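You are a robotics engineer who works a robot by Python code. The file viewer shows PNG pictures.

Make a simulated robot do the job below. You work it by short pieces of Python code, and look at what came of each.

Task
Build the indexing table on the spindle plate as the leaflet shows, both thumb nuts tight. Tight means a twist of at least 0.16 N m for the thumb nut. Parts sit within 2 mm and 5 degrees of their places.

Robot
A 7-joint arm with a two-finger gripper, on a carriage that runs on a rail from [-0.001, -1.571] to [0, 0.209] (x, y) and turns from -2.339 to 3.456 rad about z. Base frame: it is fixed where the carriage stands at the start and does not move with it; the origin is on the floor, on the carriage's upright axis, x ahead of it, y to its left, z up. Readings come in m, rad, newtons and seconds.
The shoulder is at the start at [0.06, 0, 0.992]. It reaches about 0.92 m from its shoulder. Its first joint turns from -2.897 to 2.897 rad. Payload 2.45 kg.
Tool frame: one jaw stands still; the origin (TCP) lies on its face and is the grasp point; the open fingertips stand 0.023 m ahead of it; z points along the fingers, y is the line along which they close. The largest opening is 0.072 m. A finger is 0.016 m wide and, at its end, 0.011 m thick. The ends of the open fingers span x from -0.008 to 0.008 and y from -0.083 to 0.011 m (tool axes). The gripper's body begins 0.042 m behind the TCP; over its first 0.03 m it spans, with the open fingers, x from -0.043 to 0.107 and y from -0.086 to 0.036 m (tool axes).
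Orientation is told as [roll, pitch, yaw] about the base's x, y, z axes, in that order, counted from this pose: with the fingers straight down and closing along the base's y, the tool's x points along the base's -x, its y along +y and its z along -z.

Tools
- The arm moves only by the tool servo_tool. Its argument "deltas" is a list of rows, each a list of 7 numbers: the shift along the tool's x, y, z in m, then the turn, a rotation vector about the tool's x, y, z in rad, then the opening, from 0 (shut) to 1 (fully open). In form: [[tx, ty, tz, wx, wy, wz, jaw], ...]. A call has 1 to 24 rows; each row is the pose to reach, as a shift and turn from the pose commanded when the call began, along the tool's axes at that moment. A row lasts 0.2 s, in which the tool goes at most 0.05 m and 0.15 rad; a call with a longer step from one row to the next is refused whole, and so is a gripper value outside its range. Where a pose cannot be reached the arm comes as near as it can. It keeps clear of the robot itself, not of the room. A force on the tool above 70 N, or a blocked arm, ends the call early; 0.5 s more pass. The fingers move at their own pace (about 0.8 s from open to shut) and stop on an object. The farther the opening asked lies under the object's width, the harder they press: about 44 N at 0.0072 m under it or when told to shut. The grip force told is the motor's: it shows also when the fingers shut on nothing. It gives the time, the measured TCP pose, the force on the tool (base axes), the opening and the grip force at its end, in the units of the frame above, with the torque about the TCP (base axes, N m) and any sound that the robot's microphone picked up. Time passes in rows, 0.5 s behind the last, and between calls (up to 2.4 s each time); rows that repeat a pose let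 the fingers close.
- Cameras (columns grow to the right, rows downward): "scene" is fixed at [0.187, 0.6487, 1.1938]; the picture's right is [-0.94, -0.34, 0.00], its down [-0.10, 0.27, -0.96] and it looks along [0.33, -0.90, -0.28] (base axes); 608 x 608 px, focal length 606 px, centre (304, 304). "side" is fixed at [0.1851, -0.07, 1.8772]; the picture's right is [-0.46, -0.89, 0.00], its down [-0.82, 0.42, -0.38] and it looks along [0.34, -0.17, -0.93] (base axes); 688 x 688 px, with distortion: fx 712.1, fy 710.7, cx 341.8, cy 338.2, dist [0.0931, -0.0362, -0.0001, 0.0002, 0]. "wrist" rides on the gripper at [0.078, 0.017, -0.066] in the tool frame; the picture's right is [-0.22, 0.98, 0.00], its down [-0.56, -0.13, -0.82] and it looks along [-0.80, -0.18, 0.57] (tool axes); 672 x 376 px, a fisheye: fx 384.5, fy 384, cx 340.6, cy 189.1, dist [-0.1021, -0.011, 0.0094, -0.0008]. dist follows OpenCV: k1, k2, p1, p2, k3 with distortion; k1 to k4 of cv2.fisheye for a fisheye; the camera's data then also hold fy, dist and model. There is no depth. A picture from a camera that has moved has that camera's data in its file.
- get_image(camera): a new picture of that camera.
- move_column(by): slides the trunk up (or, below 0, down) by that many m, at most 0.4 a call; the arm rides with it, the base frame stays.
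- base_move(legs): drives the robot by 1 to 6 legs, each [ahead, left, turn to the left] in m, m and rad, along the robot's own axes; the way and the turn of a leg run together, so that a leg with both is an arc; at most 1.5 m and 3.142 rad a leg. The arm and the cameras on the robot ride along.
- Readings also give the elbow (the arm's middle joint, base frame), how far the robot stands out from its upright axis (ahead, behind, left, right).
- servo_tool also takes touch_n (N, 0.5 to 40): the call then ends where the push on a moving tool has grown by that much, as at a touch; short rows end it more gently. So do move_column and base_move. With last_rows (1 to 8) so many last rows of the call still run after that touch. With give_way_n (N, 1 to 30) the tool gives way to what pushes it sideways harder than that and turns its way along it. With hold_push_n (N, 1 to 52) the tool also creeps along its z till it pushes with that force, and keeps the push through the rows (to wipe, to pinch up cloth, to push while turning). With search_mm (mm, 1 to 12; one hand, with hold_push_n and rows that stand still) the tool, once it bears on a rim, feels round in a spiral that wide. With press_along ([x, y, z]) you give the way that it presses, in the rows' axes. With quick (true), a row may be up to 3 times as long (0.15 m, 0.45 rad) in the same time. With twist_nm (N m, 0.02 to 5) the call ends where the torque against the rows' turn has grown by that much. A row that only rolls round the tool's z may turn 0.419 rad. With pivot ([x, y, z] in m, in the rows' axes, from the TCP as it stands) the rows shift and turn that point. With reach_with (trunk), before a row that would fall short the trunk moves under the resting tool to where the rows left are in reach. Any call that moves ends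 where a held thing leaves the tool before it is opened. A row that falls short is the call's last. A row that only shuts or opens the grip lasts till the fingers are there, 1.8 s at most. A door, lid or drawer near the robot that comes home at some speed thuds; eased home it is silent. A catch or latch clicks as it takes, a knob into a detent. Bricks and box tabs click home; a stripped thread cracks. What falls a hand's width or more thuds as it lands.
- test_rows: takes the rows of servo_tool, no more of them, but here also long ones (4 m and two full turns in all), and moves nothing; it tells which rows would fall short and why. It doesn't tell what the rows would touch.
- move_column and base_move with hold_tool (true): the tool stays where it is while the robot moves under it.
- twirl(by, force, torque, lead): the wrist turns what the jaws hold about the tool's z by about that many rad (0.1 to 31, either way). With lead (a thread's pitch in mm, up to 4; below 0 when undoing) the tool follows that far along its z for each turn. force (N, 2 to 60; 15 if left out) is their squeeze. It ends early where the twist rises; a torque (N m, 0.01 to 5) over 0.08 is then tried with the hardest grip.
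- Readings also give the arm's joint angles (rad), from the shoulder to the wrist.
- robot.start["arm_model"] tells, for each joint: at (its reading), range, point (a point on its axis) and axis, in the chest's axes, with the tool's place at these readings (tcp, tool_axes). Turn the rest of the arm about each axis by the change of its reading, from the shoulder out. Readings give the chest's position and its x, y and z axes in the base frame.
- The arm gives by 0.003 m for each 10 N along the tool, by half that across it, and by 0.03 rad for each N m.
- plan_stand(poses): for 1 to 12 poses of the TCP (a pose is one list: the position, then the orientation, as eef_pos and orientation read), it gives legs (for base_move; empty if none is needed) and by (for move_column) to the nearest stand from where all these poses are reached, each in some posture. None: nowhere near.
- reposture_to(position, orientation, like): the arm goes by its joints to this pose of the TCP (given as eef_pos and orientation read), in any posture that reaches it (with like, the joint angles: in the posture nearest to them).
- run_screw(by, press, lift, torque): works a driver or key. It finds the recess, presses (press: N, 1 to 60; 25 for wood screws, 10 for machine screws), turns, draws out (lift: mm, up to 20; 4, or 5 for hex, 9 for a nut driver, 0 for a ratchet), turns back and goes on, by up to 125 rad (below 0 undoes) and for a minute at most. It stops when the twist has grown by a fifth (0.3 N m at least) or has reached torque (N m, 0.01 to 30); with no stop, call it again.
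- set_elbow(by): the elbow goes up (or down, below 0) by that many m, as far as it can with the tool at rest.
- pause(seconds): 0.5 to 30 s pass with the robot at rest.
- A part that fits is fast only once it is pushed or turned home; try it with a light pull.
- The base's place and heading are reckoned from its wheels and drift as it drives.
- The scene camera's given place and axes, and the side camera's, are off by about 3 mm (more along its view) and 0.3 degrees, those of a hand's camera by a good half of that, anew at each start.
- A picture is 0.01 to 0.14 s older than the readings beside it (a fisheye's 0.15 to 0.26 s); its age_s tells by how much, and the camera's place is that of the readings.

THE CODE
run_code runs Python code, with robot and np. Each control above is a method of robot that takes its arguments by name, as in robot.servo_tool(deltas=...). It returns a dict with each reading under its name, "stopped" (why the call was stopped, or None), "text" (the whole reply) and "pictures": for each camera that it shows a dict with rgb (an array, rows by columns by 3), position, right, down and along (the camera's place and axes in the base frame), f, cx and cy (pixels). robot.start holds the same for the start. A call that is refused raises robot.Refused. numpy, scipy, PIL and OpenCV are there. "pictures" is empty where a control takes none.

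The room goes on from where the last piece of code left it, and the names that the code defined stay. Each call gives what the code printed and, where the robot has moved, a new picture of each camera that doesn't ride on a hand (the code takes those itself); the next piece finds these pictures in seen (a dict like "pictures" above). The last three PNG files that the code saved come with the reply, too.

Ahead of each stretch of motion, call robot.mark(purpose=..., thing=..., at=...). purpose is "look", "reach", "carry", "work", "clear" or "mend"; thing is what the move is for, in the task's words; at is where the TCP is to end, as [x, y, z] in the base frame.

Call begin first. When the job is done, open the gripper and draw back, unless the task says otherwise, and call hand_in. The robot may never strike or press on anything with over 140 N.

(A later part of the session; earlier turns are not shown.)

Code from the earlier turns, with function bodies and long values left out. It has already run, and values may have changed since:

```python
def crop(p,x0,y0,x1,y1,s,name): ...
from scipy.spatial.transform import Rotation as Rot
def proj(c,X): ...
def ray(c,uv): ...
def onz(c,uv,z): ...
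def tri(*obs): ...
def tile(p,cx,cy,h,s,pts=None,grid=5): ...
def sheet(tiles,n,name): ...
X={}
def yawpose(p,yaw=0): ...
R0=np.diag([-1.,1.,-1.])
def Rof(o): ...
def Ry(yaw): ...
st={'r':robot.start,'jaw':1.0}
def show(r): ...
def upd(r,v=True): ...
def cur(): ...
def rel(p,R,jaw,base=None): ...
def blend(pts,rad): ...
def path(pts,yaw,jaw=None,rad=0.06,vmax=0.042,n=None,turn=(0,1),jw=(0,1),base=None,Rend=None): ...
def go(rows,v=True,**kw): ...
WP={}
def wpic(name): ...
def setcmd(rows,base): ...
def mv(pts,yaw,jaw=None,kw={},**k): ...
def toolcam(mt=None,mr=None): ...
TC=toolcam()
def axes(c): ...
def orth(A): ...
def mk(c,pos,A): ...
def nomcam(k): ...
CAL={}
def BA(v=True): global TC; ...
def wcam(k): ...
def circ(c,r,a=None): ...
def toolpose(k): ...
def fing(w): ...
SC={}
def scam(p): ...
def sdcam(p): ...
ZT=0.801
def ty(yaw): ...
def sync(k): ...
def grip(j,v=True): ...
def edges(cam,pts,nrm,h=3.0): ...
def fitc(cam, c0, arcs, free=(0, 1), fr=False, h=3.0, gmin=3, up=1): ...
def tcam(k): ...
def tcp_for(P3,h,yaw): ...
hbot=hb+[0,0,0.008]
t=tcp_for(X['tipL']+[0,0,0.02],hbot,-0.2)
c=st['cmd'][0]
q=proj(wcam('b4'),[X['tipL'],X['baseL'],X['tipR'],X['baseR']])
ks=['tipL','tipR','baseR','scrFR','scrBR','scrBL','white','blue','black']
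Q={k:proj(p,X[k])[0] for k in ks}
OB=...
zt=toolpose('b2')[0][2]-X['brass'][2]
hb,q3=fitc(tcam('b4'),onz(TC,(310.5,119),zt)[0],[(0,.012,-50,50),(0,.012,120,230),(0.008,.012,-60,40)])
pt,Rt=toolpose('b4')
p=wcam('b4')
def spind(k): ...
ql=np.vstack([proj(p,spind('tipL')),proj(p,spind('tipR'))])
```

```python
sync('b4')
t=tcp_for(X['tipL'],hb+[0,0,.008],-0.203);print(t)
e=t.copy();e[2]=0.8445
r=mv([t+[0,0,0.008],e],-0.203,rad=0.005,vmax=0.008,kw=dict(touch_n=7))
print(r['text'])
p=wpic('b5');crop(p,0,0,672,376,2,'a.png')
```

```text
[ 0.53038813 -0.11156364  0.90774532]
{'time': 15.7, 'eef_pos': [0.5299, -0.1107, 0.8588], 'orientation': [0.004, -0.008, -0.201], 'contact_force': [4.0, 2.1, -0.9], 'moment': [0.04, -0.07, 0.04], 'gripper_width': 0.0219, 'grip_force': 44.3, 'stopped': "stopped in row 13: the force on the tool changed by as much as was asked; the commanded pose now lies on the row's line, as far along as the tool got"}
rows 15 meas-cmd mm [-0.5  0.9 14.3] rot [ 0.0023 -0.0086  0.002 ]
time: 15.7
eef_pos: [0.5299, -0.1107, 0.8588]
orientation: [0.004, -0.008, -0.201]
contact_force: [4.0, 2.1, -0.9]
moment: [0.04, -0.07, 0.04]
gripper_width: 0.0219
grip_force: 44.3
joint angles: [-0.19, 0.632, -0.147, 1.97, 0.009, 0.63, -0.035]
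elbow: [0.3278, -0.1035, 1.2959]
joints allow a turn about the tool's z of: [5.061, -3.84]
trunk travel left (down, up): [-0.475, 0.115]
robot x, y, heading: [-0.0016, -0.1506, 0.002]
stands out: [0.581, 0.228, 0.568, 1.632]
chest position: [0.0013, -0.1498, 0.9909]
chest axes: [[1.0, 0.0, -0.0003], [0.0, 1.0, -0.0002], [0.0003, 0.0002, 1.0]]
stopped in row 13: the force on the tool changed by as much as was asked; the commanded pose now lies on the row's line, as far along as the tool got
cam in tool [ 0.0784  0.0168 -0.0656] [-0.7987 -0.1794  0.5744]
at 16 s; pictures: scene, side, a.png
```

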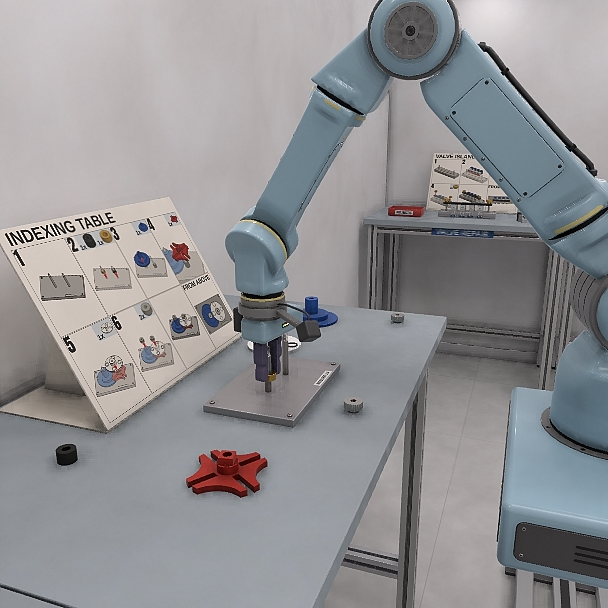

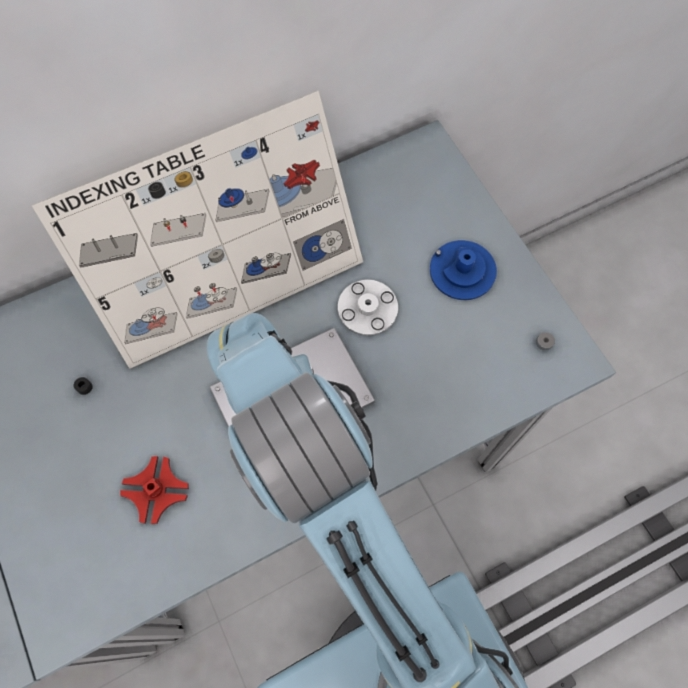

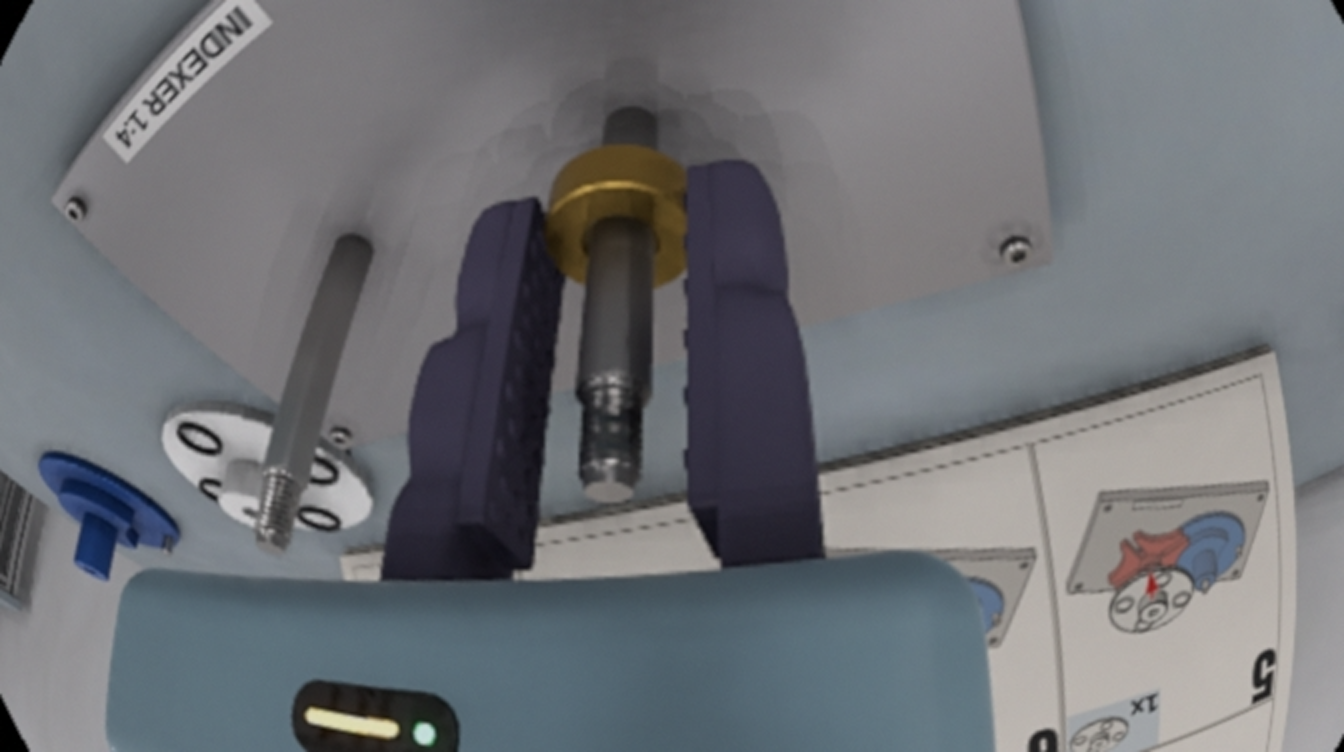

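```python
st['cmd']=(np.array([e[0],e[1],cur()[0][2]]),st['cmd'][1])
e2=e+[0.0008,0.0004,0];e2[2]=0.8448
r=mv([np.r_[e2[:2],0.855],e2],-0.203,rad=0.002,n=3,kw=dict(touch_n=10))
p=wpic('b6')
if r['stopped'] is None:
    robot.mark(purpose='clear',thing='brass spacer',at=list(e2))
    r=grip(0.5);print(r['text'])
    p=wpic('b7')
crop(WP['b6'],0,0,672,376,2,'a.png');crop(p,0,0,672,376,2,'b.png')
```

```text
{'time': 16.8, 'eef_pos': [0.5289, -0.1113, 0.8476], 'orientation': [0.003, -0.008, -0.201], 'contact_force': [2.8, 0.2, 0.3], 'moment': [0.03, -0.06, 0.06], 'gripper_width': 0.0219, 'grip_force': 44.1, 'stopped': None}
rows 3 meas-cmd mm [-2.3 -0.1  2.8] rot [ 0.0013 -0.0084  0.002 ]
cam in tool [ 0.078   0.017  -0.0636] [-0.799  -0.18    0.5738]
{'time': 17.4, 'eef_pos': [0.5293, -0.1106, 0.8479], 'orientation': [-0.003, -0.002, -0.199], 'contact_force': [-0.1, 0.6, -0.5], 'moment': [0.0, 0.02, 0.0], 'gripper_width': 0.036, 'grip_force': 0.1, 'stopped': None}
time: 17.4
eef_pos: [0.5293, -0.1106, 0.8479]
orientation: [-0.003, -0.002, -0.199]
contact_force: [-0.1, 0.6, -0.5]
mean force: [1.46, 0.52, -0.12]
moment: [0.0, 0.02, 0.0]
gripper_width: 0.036
grip_force: 0.1
joint angles: [-0.194, 0.658, -0.145, 1.972, 0.017, 0.607, -0.026]
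elbow: [0.3327, -0.103, 1.2904]
joints allow a turn about the tool's z of: [5.061, -3.84]
trunk travel left (down, up): [-0.475, 0.115]
robot x, y, heading: [-0.0016, -0.1506, 0.002]
stands out: [0.581, 0.228, 0.568, 1.632]
chest position: [0.0011, -0.1498, 0.9909]
chest axes: [[1.0, 0.0, -0.0001], [0.0, 1.0, -0.0001], [0.0001, 0.0001, 1.0]]
cam in tool [ 0.0783  0.0182 -0.0645] [-0.7981 -0.1793  0.5751]
at 18 s; pictures: scene, side, a.png, b.png
```

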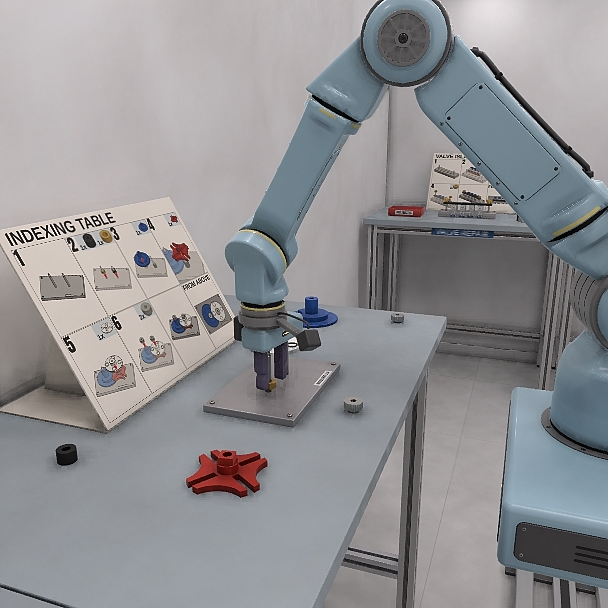

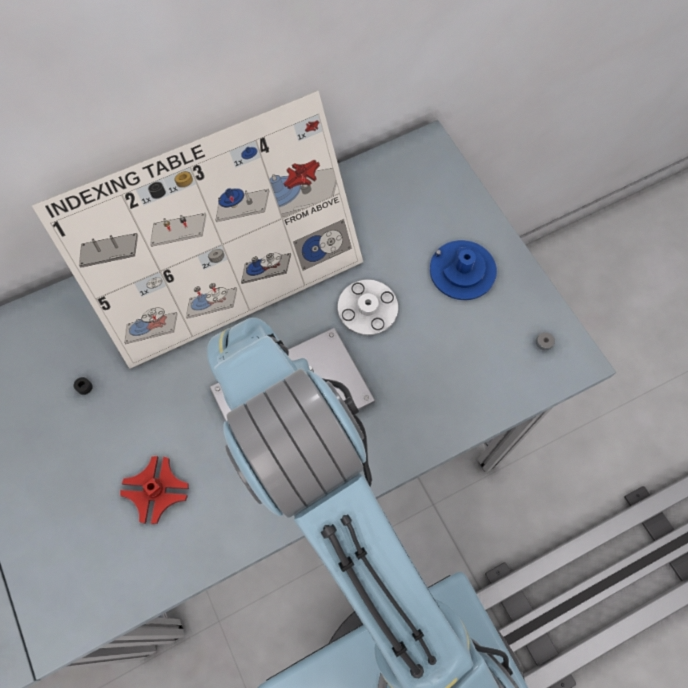

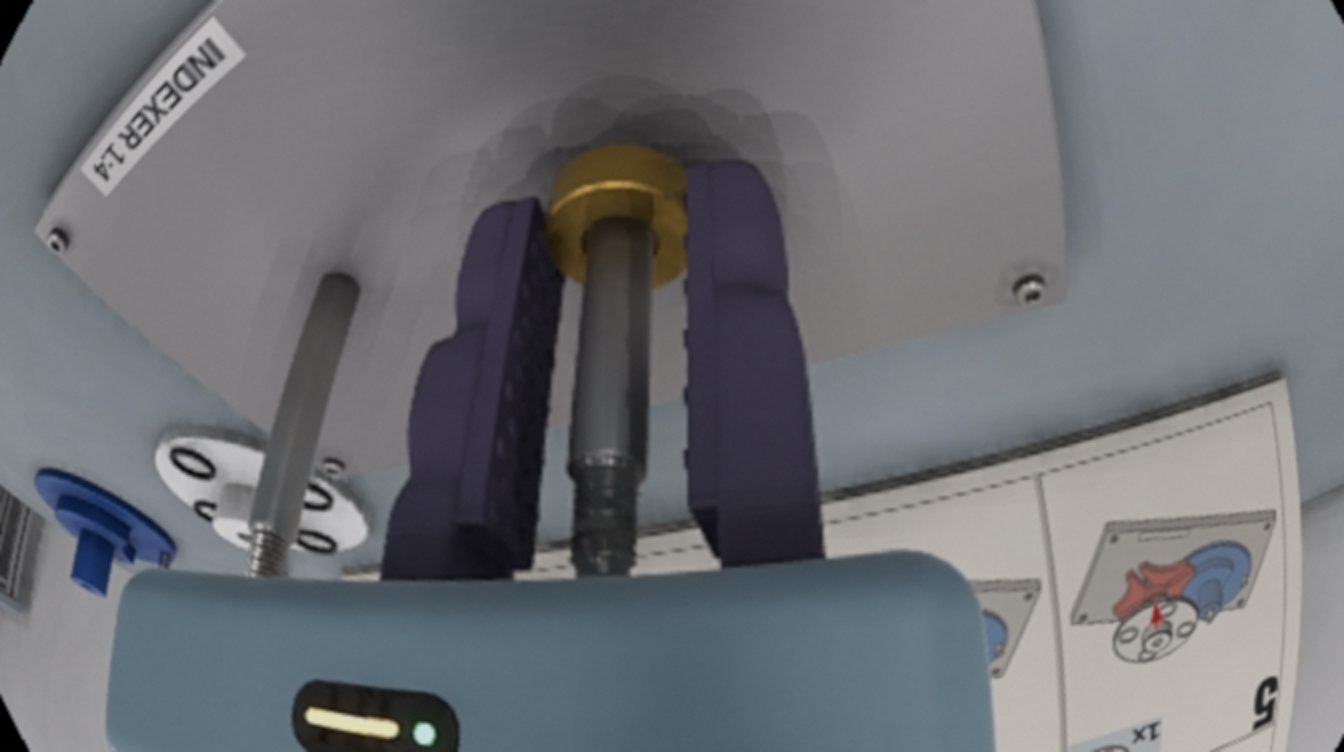

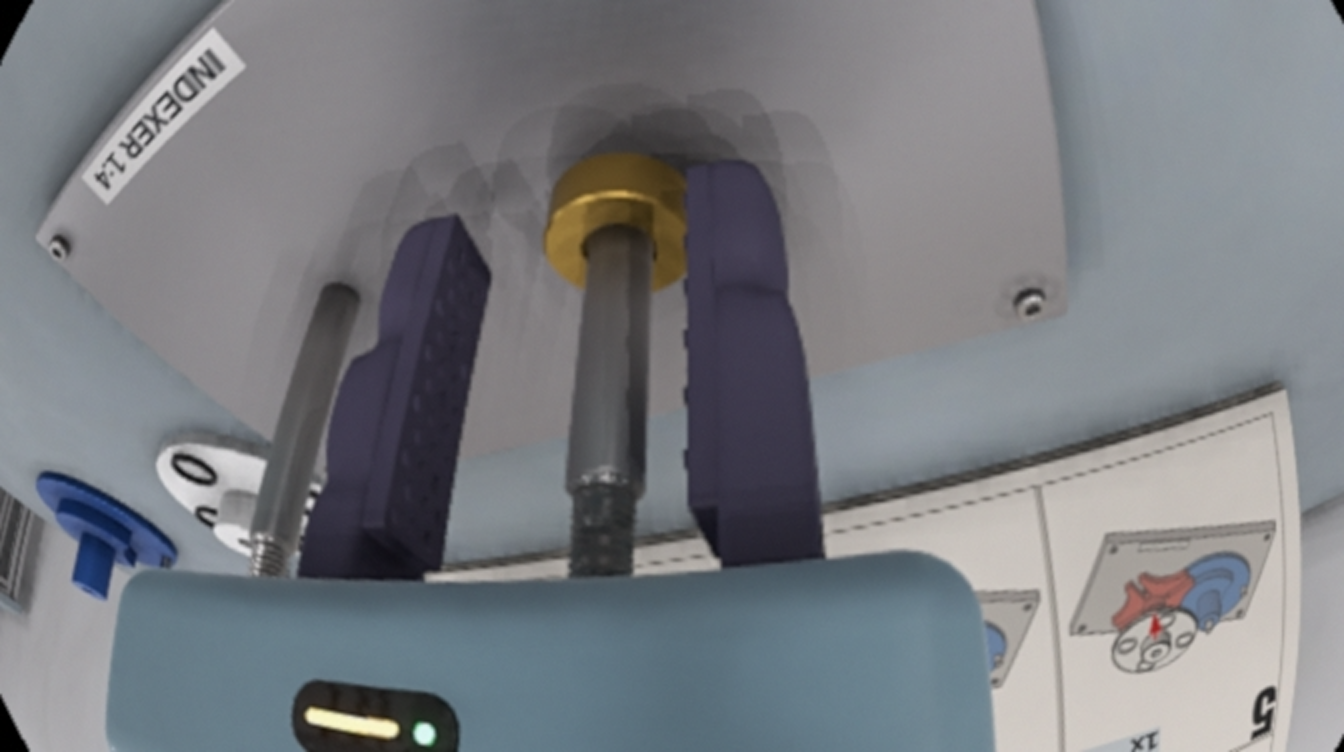

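```python
T=[]
for w_,ks in (('b5',['tipL','tipR','baseR','scrFR','scrBL']),('b7',['baseR','scrFR','scrBL'])):
    p=wcam(w_)
    for k in ks:
        q=proj(p,X[k])[0];print(w_,k,q.round(1));T.append(tile(p,q[0],q[1],20,9,np.vstack([q,proj(p,circ(X[k],0.005 if k.startswith('base') else .003)[::3])])))
sheet(T,4,'a.png')
for k in('b4','b5','b6','b7'):
    pt,Rt=toolpose(k);print(k,pt.round(4),Rot.from_matrix(Rt@R0.T).as_euler('xyz').round(4))
```

```text
b5 tipL [301.9 244.5]
b5 tipR [133.  272.8]
b5 baseR [175.2 124. ]
b5 scrFR [ 35.2 104.5]
b5 scrBL [507.7 125.3]
b7 baseR [168.6 143.8]
b7 scrFR [ 27.1 120. ]
b7 scrBL [514.1 147.5]
b4 [ 0.5311 -0.1114  0.9276] [-0.0015 -0.0017 -0.2032]
b5 [ 0.5296 -0.111   0.8588] [ 0.0028 -0.007  -0.2006]
b6 [ 0.5288 -0.1116  0.8466] [ 0.0018 -0.0074 -0.201 ]
b7 [ 0.5291 -0.1103  0.8473] [-0.0035 -0.0007 -0.1991]
at 18 s; pictures: a.png
```

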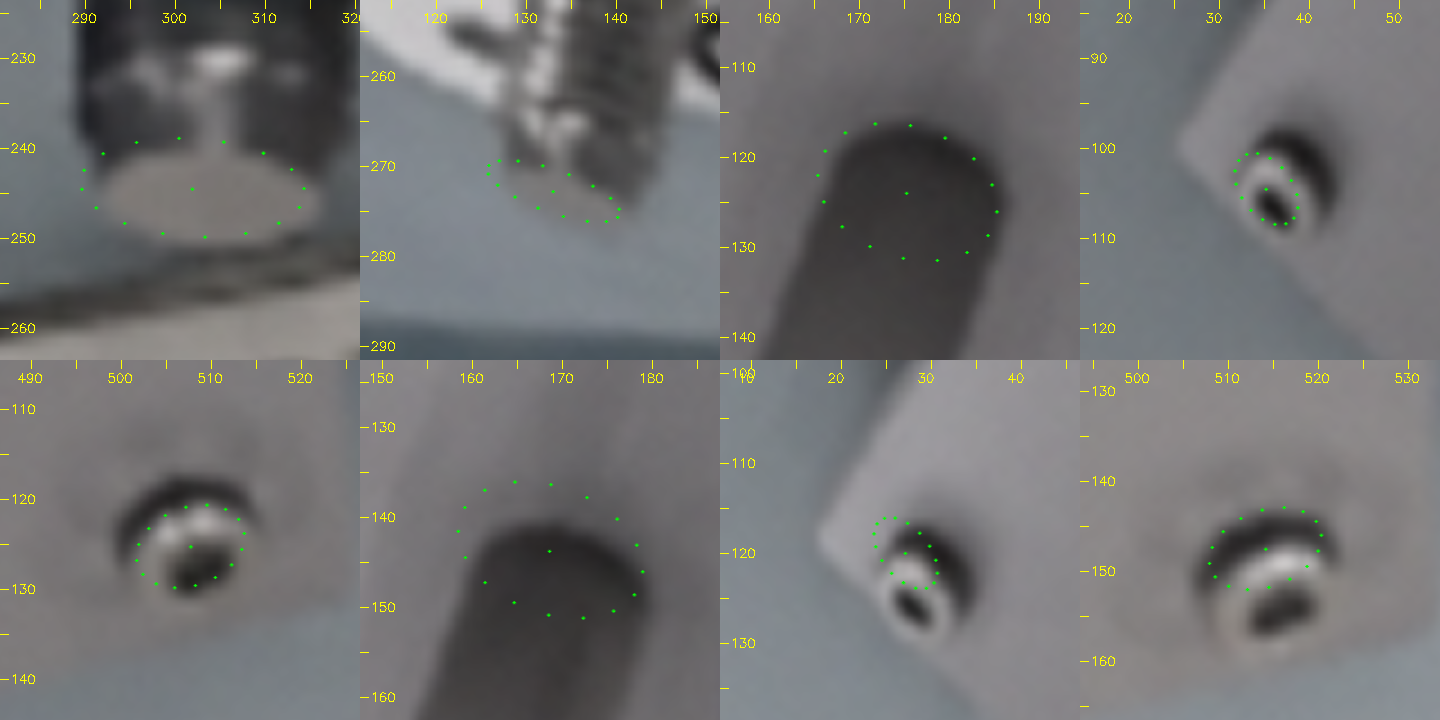

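```python
OB+=[('b5','tipL',(304.2,245.5),.5),('b5','tipR',(134.8,273.8),.7),('b5','baseR',(176.3,124.3),.6),('b5','scrFR',(36.8,105),1),('b5','scrBL',(508.3,125.8),1)]
BA(False)
sync('b7');c=st['cmd'][0]
yw=-0.4
g=X['black']+0.012*ty(yw);g[2]=ZT+0.0305
hov=g+Ry(yw)@[0.02,0.002,-0.048]
robot.mark(purpose='clear',thing='brass spacer',at=list(c+[0,0.003,0.075]))
b=st['cmd'];s=c+0.0035*ty(-0.2)
rows=[rel(c+0.002*ty(-0.2),b[1],0.5,b),rel(s+[0,0,0.002],b[1],0.5,b),rel(s+[0,0,0.012],b[1],0.5,b),rel(s+[0,0,0.033],b[1],0.5,b),rel(s+[0,0,0.06],b[1],0.5,b)]
def chain(b,first,pts,yaw,jaw,**k):
    # rows that go on from the last of 'first' without slowing to a stop
    x=np.array(first[-1]);b2=(b[0]+b[1]@x[:3],b[1]@Rot.from_rotvec(x[3:6]).as_matrix())
    j=st['jaw'];st['jaw']=first[-1][6];rr=path(pts,yaw,jaw,base=b2,**k);st['jaw']=j
    out=list(first)
    for x in np.array(rr)[1:]:
        out.append(rel(b2[0]+b2[1]@x[:3],b2[1]@Rot.from_rotvec(x[3:6]).as_matrix(),float(x[6]),b))
    return out
rows=chain(b,rows,[s+[0.005,0.01,0.10],(0.645,0.13,0.935),hov],yw,0.58,rad=[0.03,0.05],vmax=0.04)
print(len(rows),np.linalg.norm(np.diff(np.array(rows)[:,:3],axis=0),axis=1).round(3),robot.test_rows(deltas=rows)['text'])
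robot.mark(purpose='reach',thing='black spacer',at=list(g))
go(rows);setcmd(rows,b);print(st['cmd'][0])
p=wpic('k1');crop(p,0,0,672,376,2,'a.png')
sheet([tile(robot.get_image(camera='scene')['pictures']['scene'],268,370,40,12)],1,'b.png')
```

```text
17 [0.002 0.01  0.021 0.027 0.019 0.023 0.033 0.038 0.038 0.038 0.038 0.038
 0.033 0.024 0.014 0.005] every row is in reach
{'time': 21.5, 'eef_pos': [0.6772, 0.1488, 0.8799], 'orientation': [0.0, -0.002, -0.4], 'contact_force': [-0.3, 0.3, 0.3], 'moment': [0.0, 0.0, 0.01], 'gripper_width': 0.0417, 'grip_force': 0.1, 'stopped': None}
[0.67669497 0.14819405 0.8795    ]
cam in tool [ 0.0784  0.0179 -0.0657] [-0.7992 -0.1764  0.5744]
at 22 s; pictures: scene, side, a.png, b.png
```

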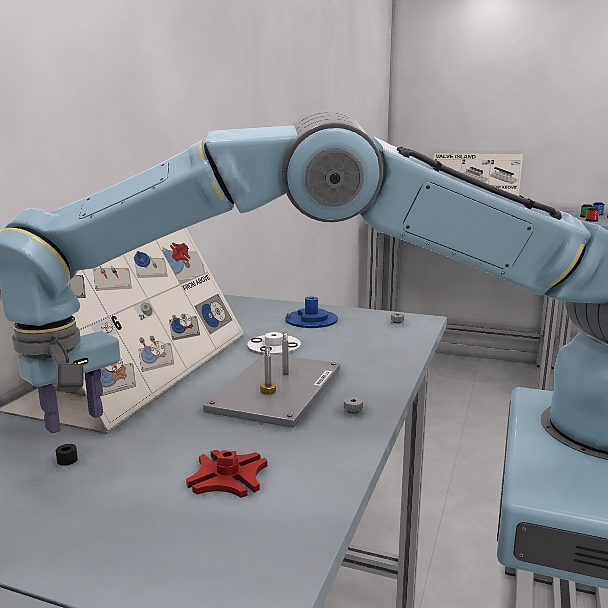

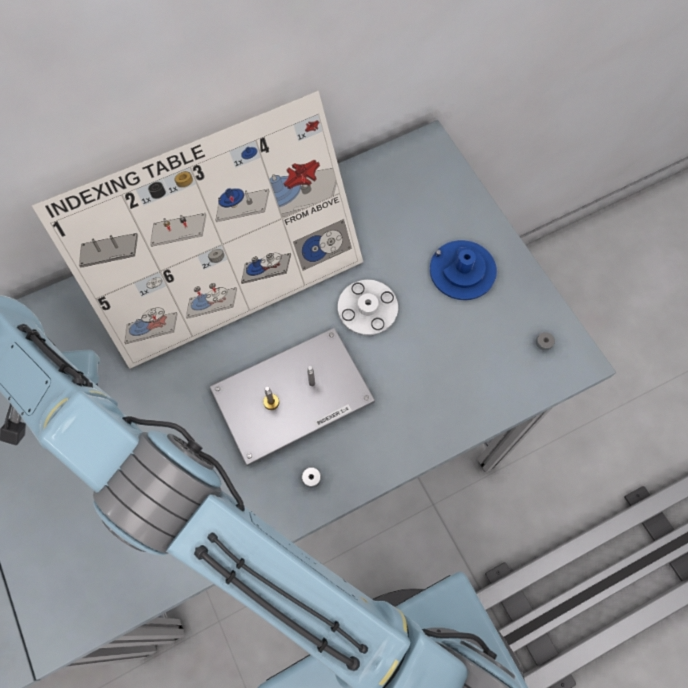

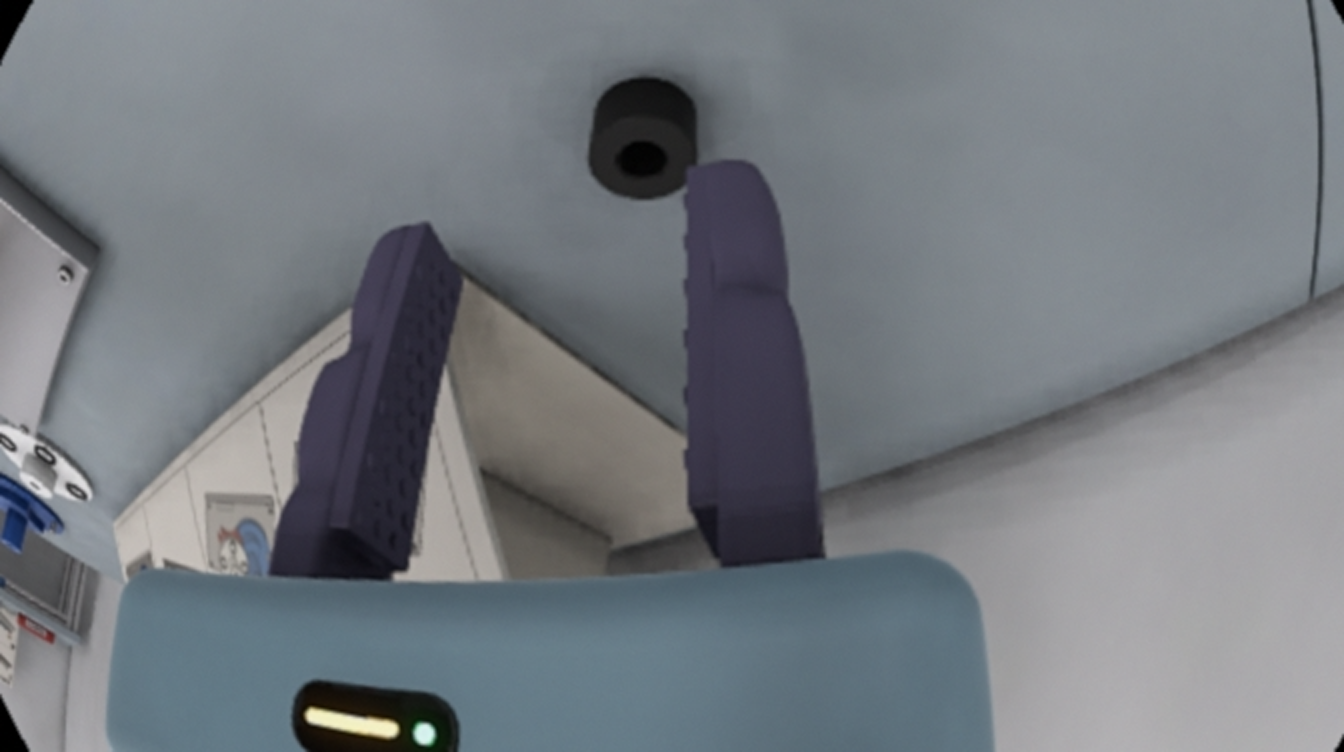

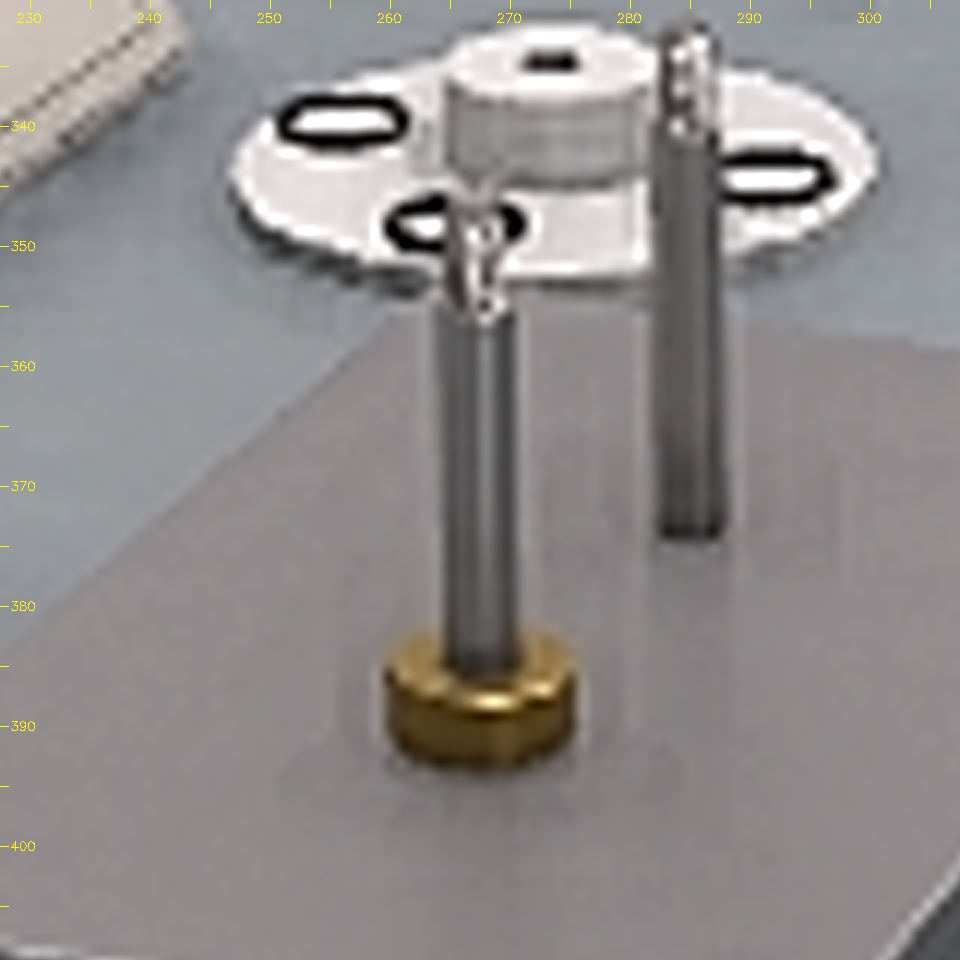

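```python
p=wcam('k1');print(proj(p,X['black']),onz(p,(321,79),X['black'][2]))
c1,q1=fitc(p,onz(p,(321,79),X['black'][2])[0],[(0,.012,-110,40),(-0.015,.012,100,220),(0,0.0056,0,356)],fr=True,gmin=1)
c1,q1=fitc(p,c1,[(0,.012,-110,40),(-0.015,.012,100,220),(0,0.0056,0,356)],gmin=1)
OB+=[('k1','black',proj(p,c1)[0],0.3)]
BA()
pp=dict(p);pp['rgb']=np.clip(p['rgb']*1.8,0,255).astype(np.uint8)
sheet([tile(pp,321,70,40,10,q1)],1,'a.png')
```

```text
[[316.48703898  79.68810908]] [[0.69050855 0.12929966 0.81621078]]
fit [0.6906 0.1291 0.8162] r [0.0118 0.0121 0.0051] rms 0.41 n 152 / 159
fit [0.6904 0.1291 0.8162] r [0.012  0.012  0.0056] rms 0.82 n 155 / 159
cost 9.7 mount [-0.4 -0.4  0.5  0.8 -1.1 -0.4] [1.5 1.5 1.5 1.4 1.8 1.4] S [-0.5 -1.3  0.5  4.4 -0.6 -2.1] C [ 2.5  2.7  2.9 -1.  -0.4  0.5]
baseL [ 0.5284 -0.1207  0.8111] [1.5 1.5 1.7]
baseR [ 0.5281 -0.1909  0.8111] [1.5 1.5 1.7]
black [0.6912 0.1278 0.8153] [1.5 1.5 1.7]
blue [ 0.5954 -0.509   0.8463] [1.6 1.6 1.8]
brass [ 0.6419 -0.0806  0.8087] [1.5 1.5 1.7]
nutA [ 0.3963 -0.1239  0.8155] [1.6 1.6 1.7]
nutB [ 0.4201 -0.5548  0.8155] [1.7 1.7 1.7]
scrBL [ 0.5878 -0.0558  0.8131] [1.6 1.5 1.7]
scrBR [ 0.5873 -0.2557  0.8132] [1.6 1.7 1.7]
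scrFL [ 0.4677 -0.0553  0.8131] [1.7 1.8 1.7]
scrFR [ 0.4675 -0.2554  0.8131] [1.6 1.7 1.7]
star [0.4896 0.0899 0.8275] [1.5 1.6 1.7]
tipL [ 0.5284 -0.1207  0.8825] [1.5 1.5 1.6]
tipR [ 0.5282 -0.1909  0.8825] [1.5 1.5 1.6]
white [ 0.6081 -0.3336  0.8206] [1.5 1.6 1.7]
at 22 s; pictures: a.png
```

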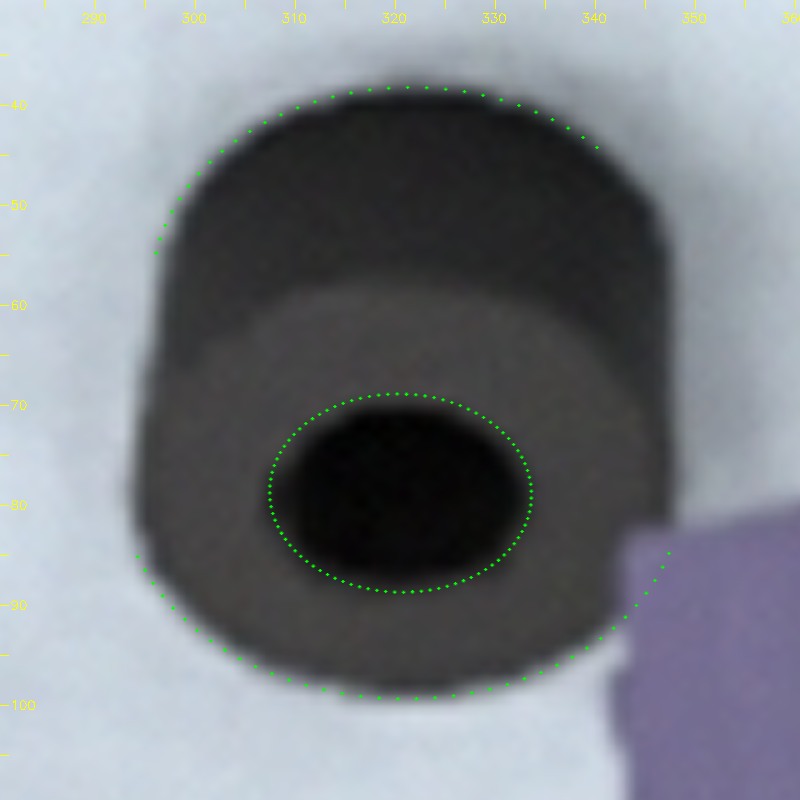

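```python
ZT=0.8005
sync('k1');yw=-0.4
g=X['black']+0.012*ty(yw);g[2]=ZT+0.031
robot.mark(purpose='reach',thing='black spacer',at=list(g))
mv([g+[0,0,0.022],g],yw,jaw=0.47,rad=0.02,vmax=0.016)
wpic('k2')
r=grip(0.15)
p=wpic('k3')
zt=toolpose('k2')[0][2]-X['black'][2];print('top below tcp',zt)
hk,q3=fitc(tcam('k3'),[0,-0.0097,zt],[(0,.012,130,220),(0.015,.012,-60,40),(0,0.0051,0,356)],gmin=1,h=6)
pp=dict(p);pp['rgb']=np.clip(p['rgb']*1.8,0,255).astype(np.uint8)
sheet([tile(WP['k2'],305,105,60,6,grid=10),tile(pp,305,105,60,6,q3,grid=10)],2,'a.png')
```

```text
{'time': 23.3, 'eef_pos': [0.6964, 0.139, 0.8312], 'orientation': [0.0, 0.0, -0.4], 'contact_force': [0.1, -0.4, -0.1], 'moment': [-0.01, 0.03, 0.02], 'gripper_width': 0.034, 'grip_force': 0.1, 'stopped': None}
rows 6 meas-cmd mm [ 0.6  0.2 -0.3] rot [-0.  0.  0.]
cam in tool [ 0.0772  0.0186 -0.064 ] [-0.8004 -0.1773  0.5727]
{'time': 24.1, 'eef_pos': [0.6964, 0.139, 0.8312], 'orientation': [0.0, 0.0, -0.4], 'contact_force': [-0.1, 0.2, -0.4], 'moment': [0.0, 0.02, -0.01], 'gripper_width': 0.0229, 'grip_force': 44.1, 'stopped': None}
cam in tool [ 0.0772  0.0186 -0.064 ] [-0.8004 -0.1772  0.5726]
top below tcp 0.015173685221065436
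fit [-0.0001 -0.0105  0.0152] r [0.012  0.012  0.0051] rms 0.78 n 138 / 139
at 24 s; pictures: scene, side, a.png
```

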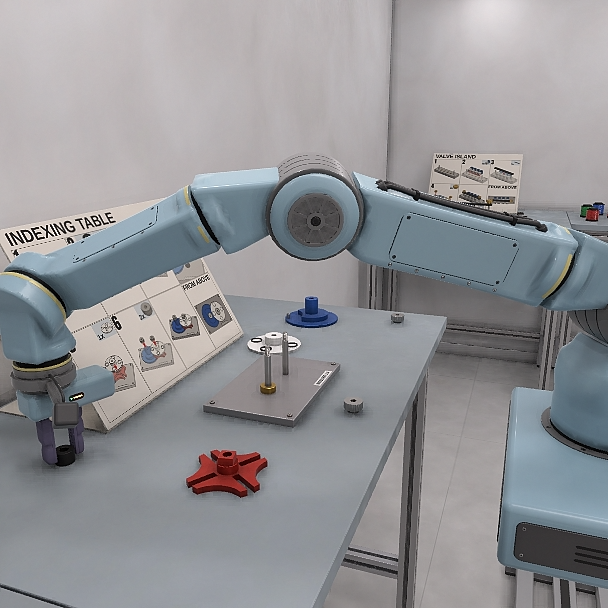

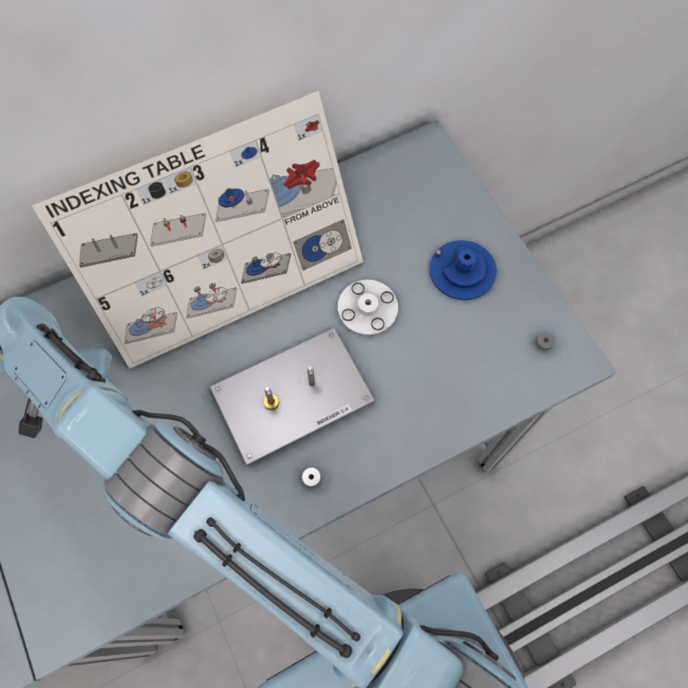

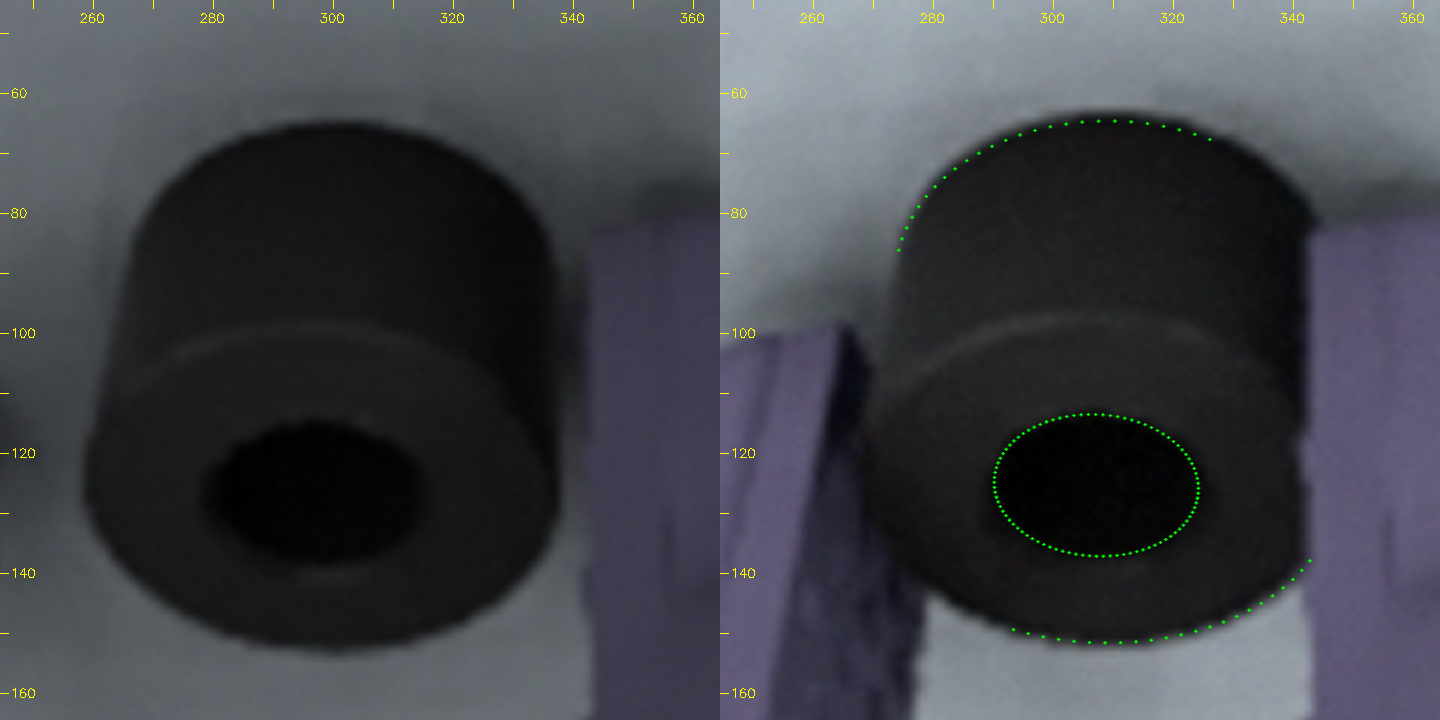

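```python
for H in (0.015,0.016):
    _=fitc(tcam('k2'),[0,-0.0135,zt],[(0,.012,100,270),(H,.012,-70,60)],free=(0,1,2),gmin=1,h=6)
sync('k2');c=st['cmd'][0]
t=tcp_for(X['tipR']+[0,0,0.021],hk+[0,0,0.0155],-0.2)
robot.mark(purpose='carry',thing='black spacer',at=[float(t[0]),float(t[1]),0.845])
mv([c+[-0.01,0,0.085],(0.57,-0.06,0.955),t],-0.2,rad=[0.07,0.08],vmax=0.042)
p=wpic('k4');SC['k4']=robot.get_image(camera='scene')['pictures']['scene']
p=wcam('k4');ks=['tipR','tipL','baseL','scrBL','scrBR','white']
Q={k:proj(p,X[k])[0] for k in ks}
for k in ks: print(k,Q[k].round(1))
ql=np.vstack([proj(p,spind('tipL')),proj(p,spind('tipR')),list(Q.values())])
crop(p,0,0,672,376,2,'a.png')
sheet([tile(p,Q[k][0],Q[k][1]-(8 if k.startswith('tip') else 0),24,10,ql) for k in ks],3,'b.png')
```

```text
fit [ 0.0014 -0.0129  0.0138] r [0.012 0.012] rms 0.36 n 76 / 76
fit [ 0.     -0.0134  0.015 ] r [0.012 0.012] rms 0.19 n 76 / 76
{'time': 27.6, 'eef_pos': [0.5299, -0.1824, 0.9335], 'orientation': [0.005, 0.003, -0.204], 'contact_force': [-0.2, -0.3, 0.5], 'moment': [0.03, -0.02, -0.04], 'gripper_width': 0.0229, 'grip_force': 43.7, 'stopped': None}
rows 15 meas-cmd mm [-0.3 -1.8 -0.7] rot [ 0.0055  0.0019 -0.004 ]
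cam in tool [ 0.0794  0.0172 -0.0641] [-0.8002 -0.1779  0.5726]
tipR [318.2  59.5]
tipL [499.1   7.2]
baseL [449.6 -51.2]
scrBL [567.   17.8]
scrBR [273.6  99.8]
white [202.4 160.1]
at 28 s; pictures: scene, side, a.png, b.png
```

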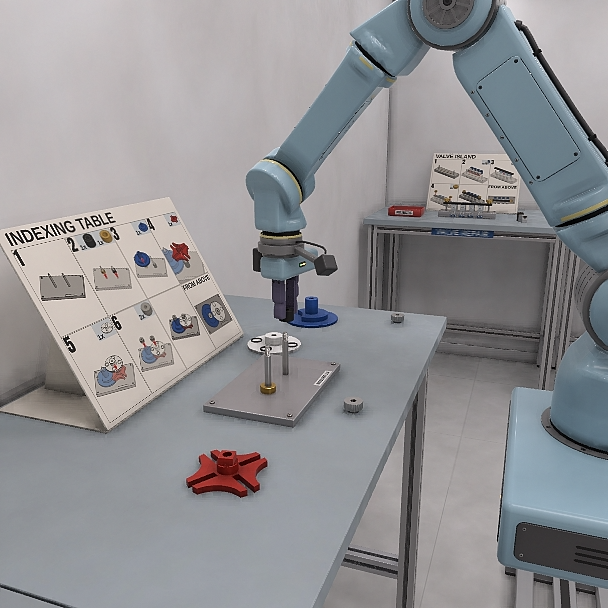

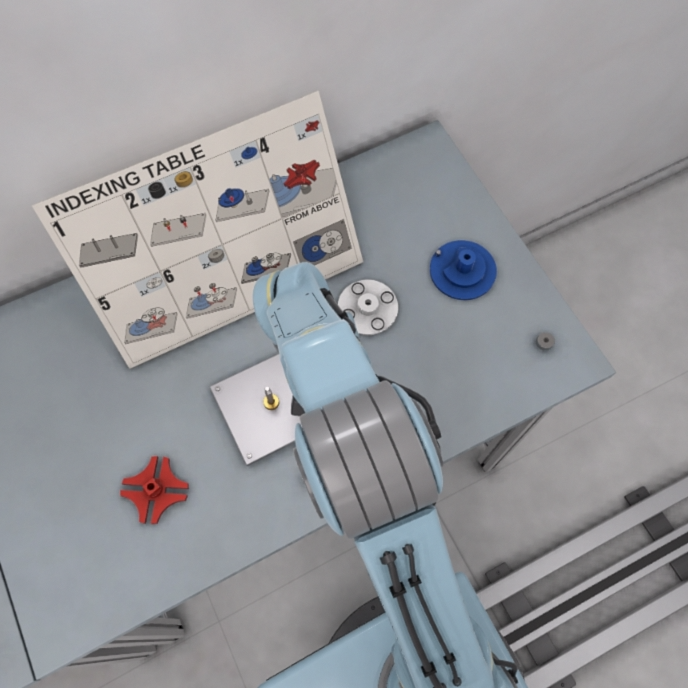

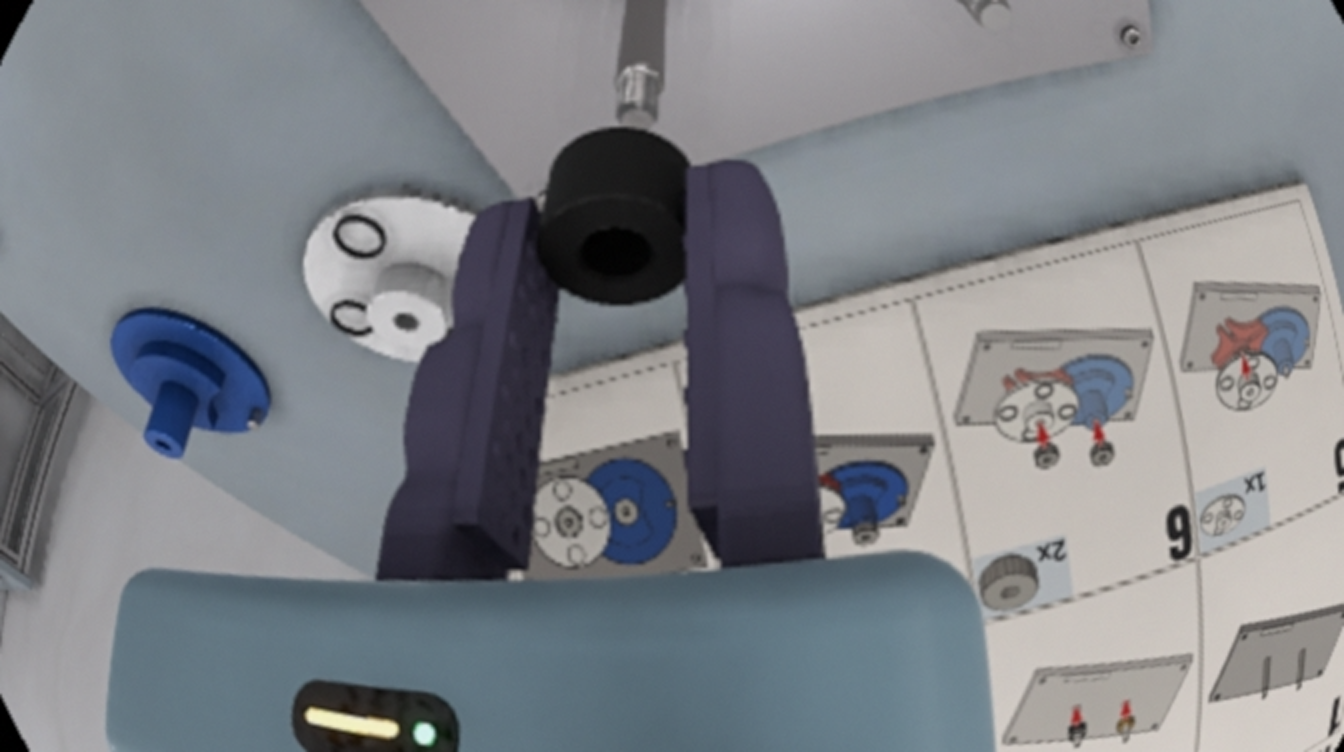

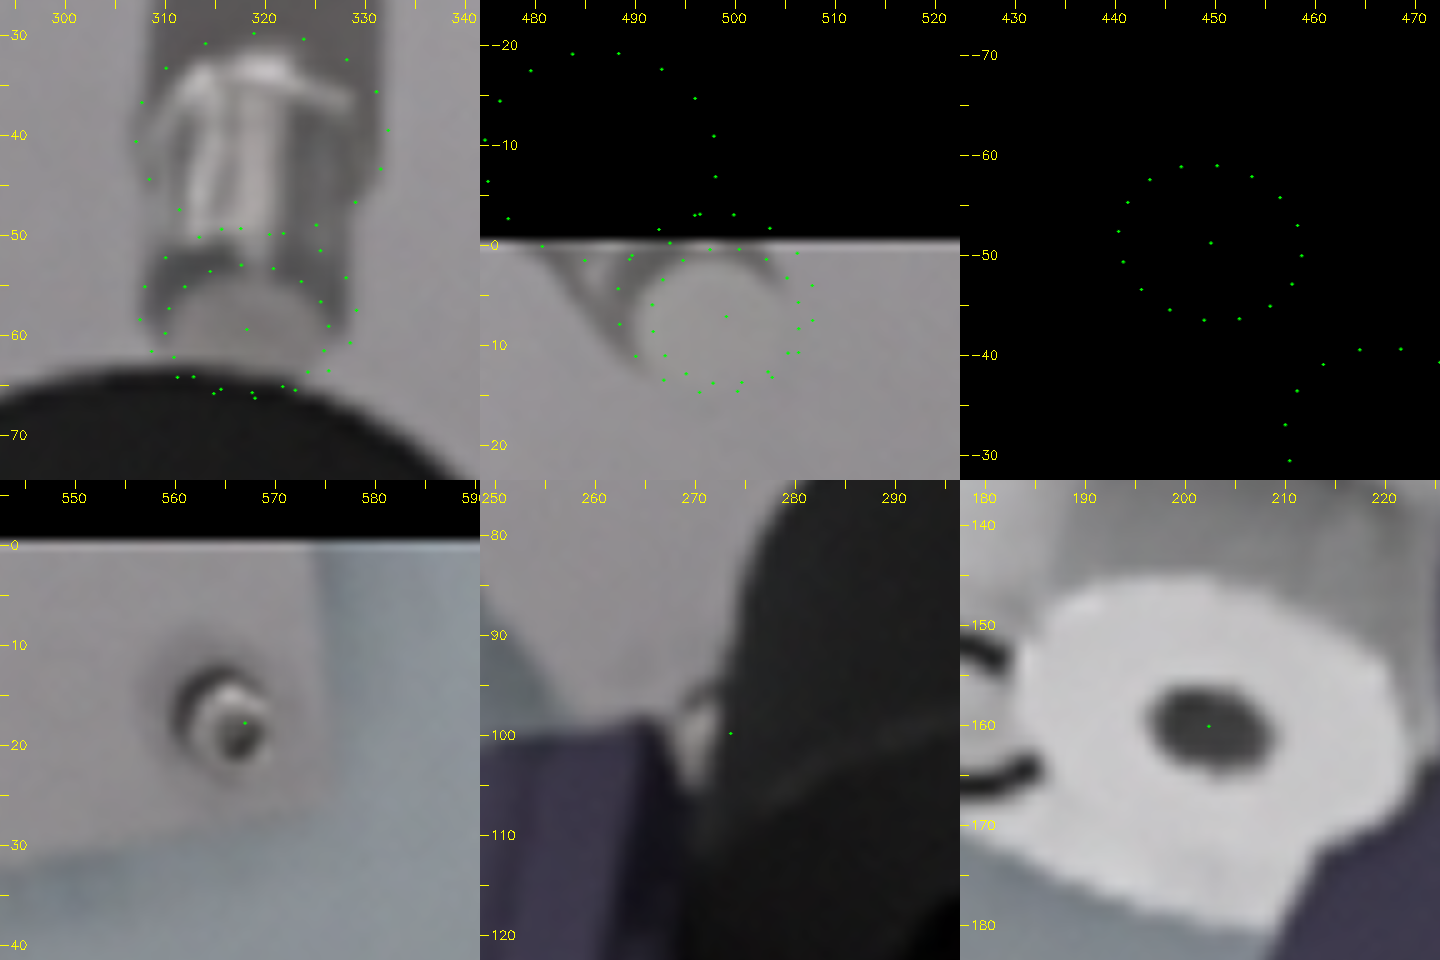

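```python
OB+=[('k4','tipR',(318.0,60.2),.5),('k4','tipL',(497.4,8.2),.5),('k4','white',(202.5,160.4),.3),('k4','scrBL',(565.6,17.9),1)]
BA()
hk,q3=fitc(tcam('k4'),[0,-0.0105,0.015],[(0,.012,130,220),(0.016,.012,-60,40)],gmin=1,h=4)
pt,Rt=toolpose('k4');print('tool',pt,Rot.from_matrix(Rt@R0.T).as_euler('xyz'));print('black bottom',pt+Rt@(hk+[0,0,.016]),'tip',X['tipR'])
sync('k4')
t=tcp_for(X['tipR'],hk+[0,0,.016],-0.203);print(t)
mv([t+[0,0,0.012],t+[0,0,0.003]],-0.203,rad=0.004,n=4)
p=wpic('k5');p=wcam('k5');ks=['tipR','tipL','scrBL','white','blue','scrFR']
Q={k:proj(p,X[k])[0] for k in ks}
for k in ks: print(k,Q[k].round(1))
ql=np.vstack([proj(p,spind('tipL')),proj(p,spind('tipR')),list(Q.values())])
Q['tipR']=Q['tipR']-[0,40]
sheet([tile(p,Q[k][0],Q[k][1],24,10,ql) for k in ks],3,'b.png')
crop(WP['k4'],255,205,365,295,10,'a.png')
```

```text
cost 11.0 mount [-0.3 -0.4  0.5  0.4 -0.8 -0.4] [1.5 1.5 1.5 1.3 1.8 1.3] S [-0.5 -1.6  0.3  4.8 -0.6 -2.1] C [ 2.6  2.7  2.8 -0.9 -0.4  0.4]
baseL [ 0.5285 -0.1209  0.8109] [1.5 1.5 1.7]
baseR [ 0.5281 -0.1909  0.8109] [1.5 1.5 1.7]
black [0.6912 0.1278 0.8152] [1.5 1.5 1.7]
blue [ 0.5953 -0.5088  0.8461] [1.5 1.6 1.7]
brass [ 0.6419 -0.0806  0.8086] [1.5 1.5 1.7]
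nutA [ 0.3963 -0.1238  0.8153] [1.5 1.6 1.6]
nutB [ 0.42   -0.5547  0.8153] [1.7 1.7 1.7]
scrBL [ 0.5878 -0.0558  0.8129] [1.5 1.5 1.7]
scrBR [ 0.5873 -0.2557  0.813 ] [1.6 1.6 1.7]
scrFL [ 0.4677 -0.0553  0.8129] [1.7 1.8 1.7]
scrFR [ 0.4675 -0.2554  0.8129] [1.6 1.7 1.7]
star [0.4896 0.0899 0.8274] [1.5 1.6 1.7]
tipL [ 0.5285 -0.1209  0.8823] [1.5 1.5 1.6]
tipR [ 0.5282 -0.1909  0.8823] [1.5 1.5 1.6]
white [ 0.6081 -0.3335  0.8204] [1.5 1.5 1.7]
fit [ 0.0001 -0.0104  0.015 ] r [0.012 0.012] rms 0.22 n 49 / 49
tool [ 0.52890177 -0.18205868  0.93303314] [ 0.0052439   0.00272373 -0.20367554]
black bottom [ 0.52669549 -0.19201664  0.90197951] tip [ 0.52816085 -0.19085772  0.88233629]
[ 0.53031036 -0.18072187  0.91333629]
{'time': 28.7, 'eef_pos': [0.5311, -0.1809, 0.9173], 'orientation': [-0.003, -0.003, -0.206], 'contact_force': [0.1, 0.2, -0.6], 'moment': [0.03, -0.03, -0.01], 'gripper_width': 0.0229, 'grip_force': 44.3, 'stopped': None}
rows 4 meas-cmd mm [ 0.8 -0.2  1. ] rot [-0.0035 -0.0023 -0.003 ]
cam in tool [ 0.079   0.0173 -0.0643] [-0.8007 -0.1784  0.5718]
tipR [311.1  84.2]
tipL [511.7  27.4]
scrBL [578.5  29.6]
white [196.9 174. ]
blue [ 76.6 231.9]
scrFR [153.8 -27.7]
at 29 s; pictures: scene, side, b.png, a.png
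```

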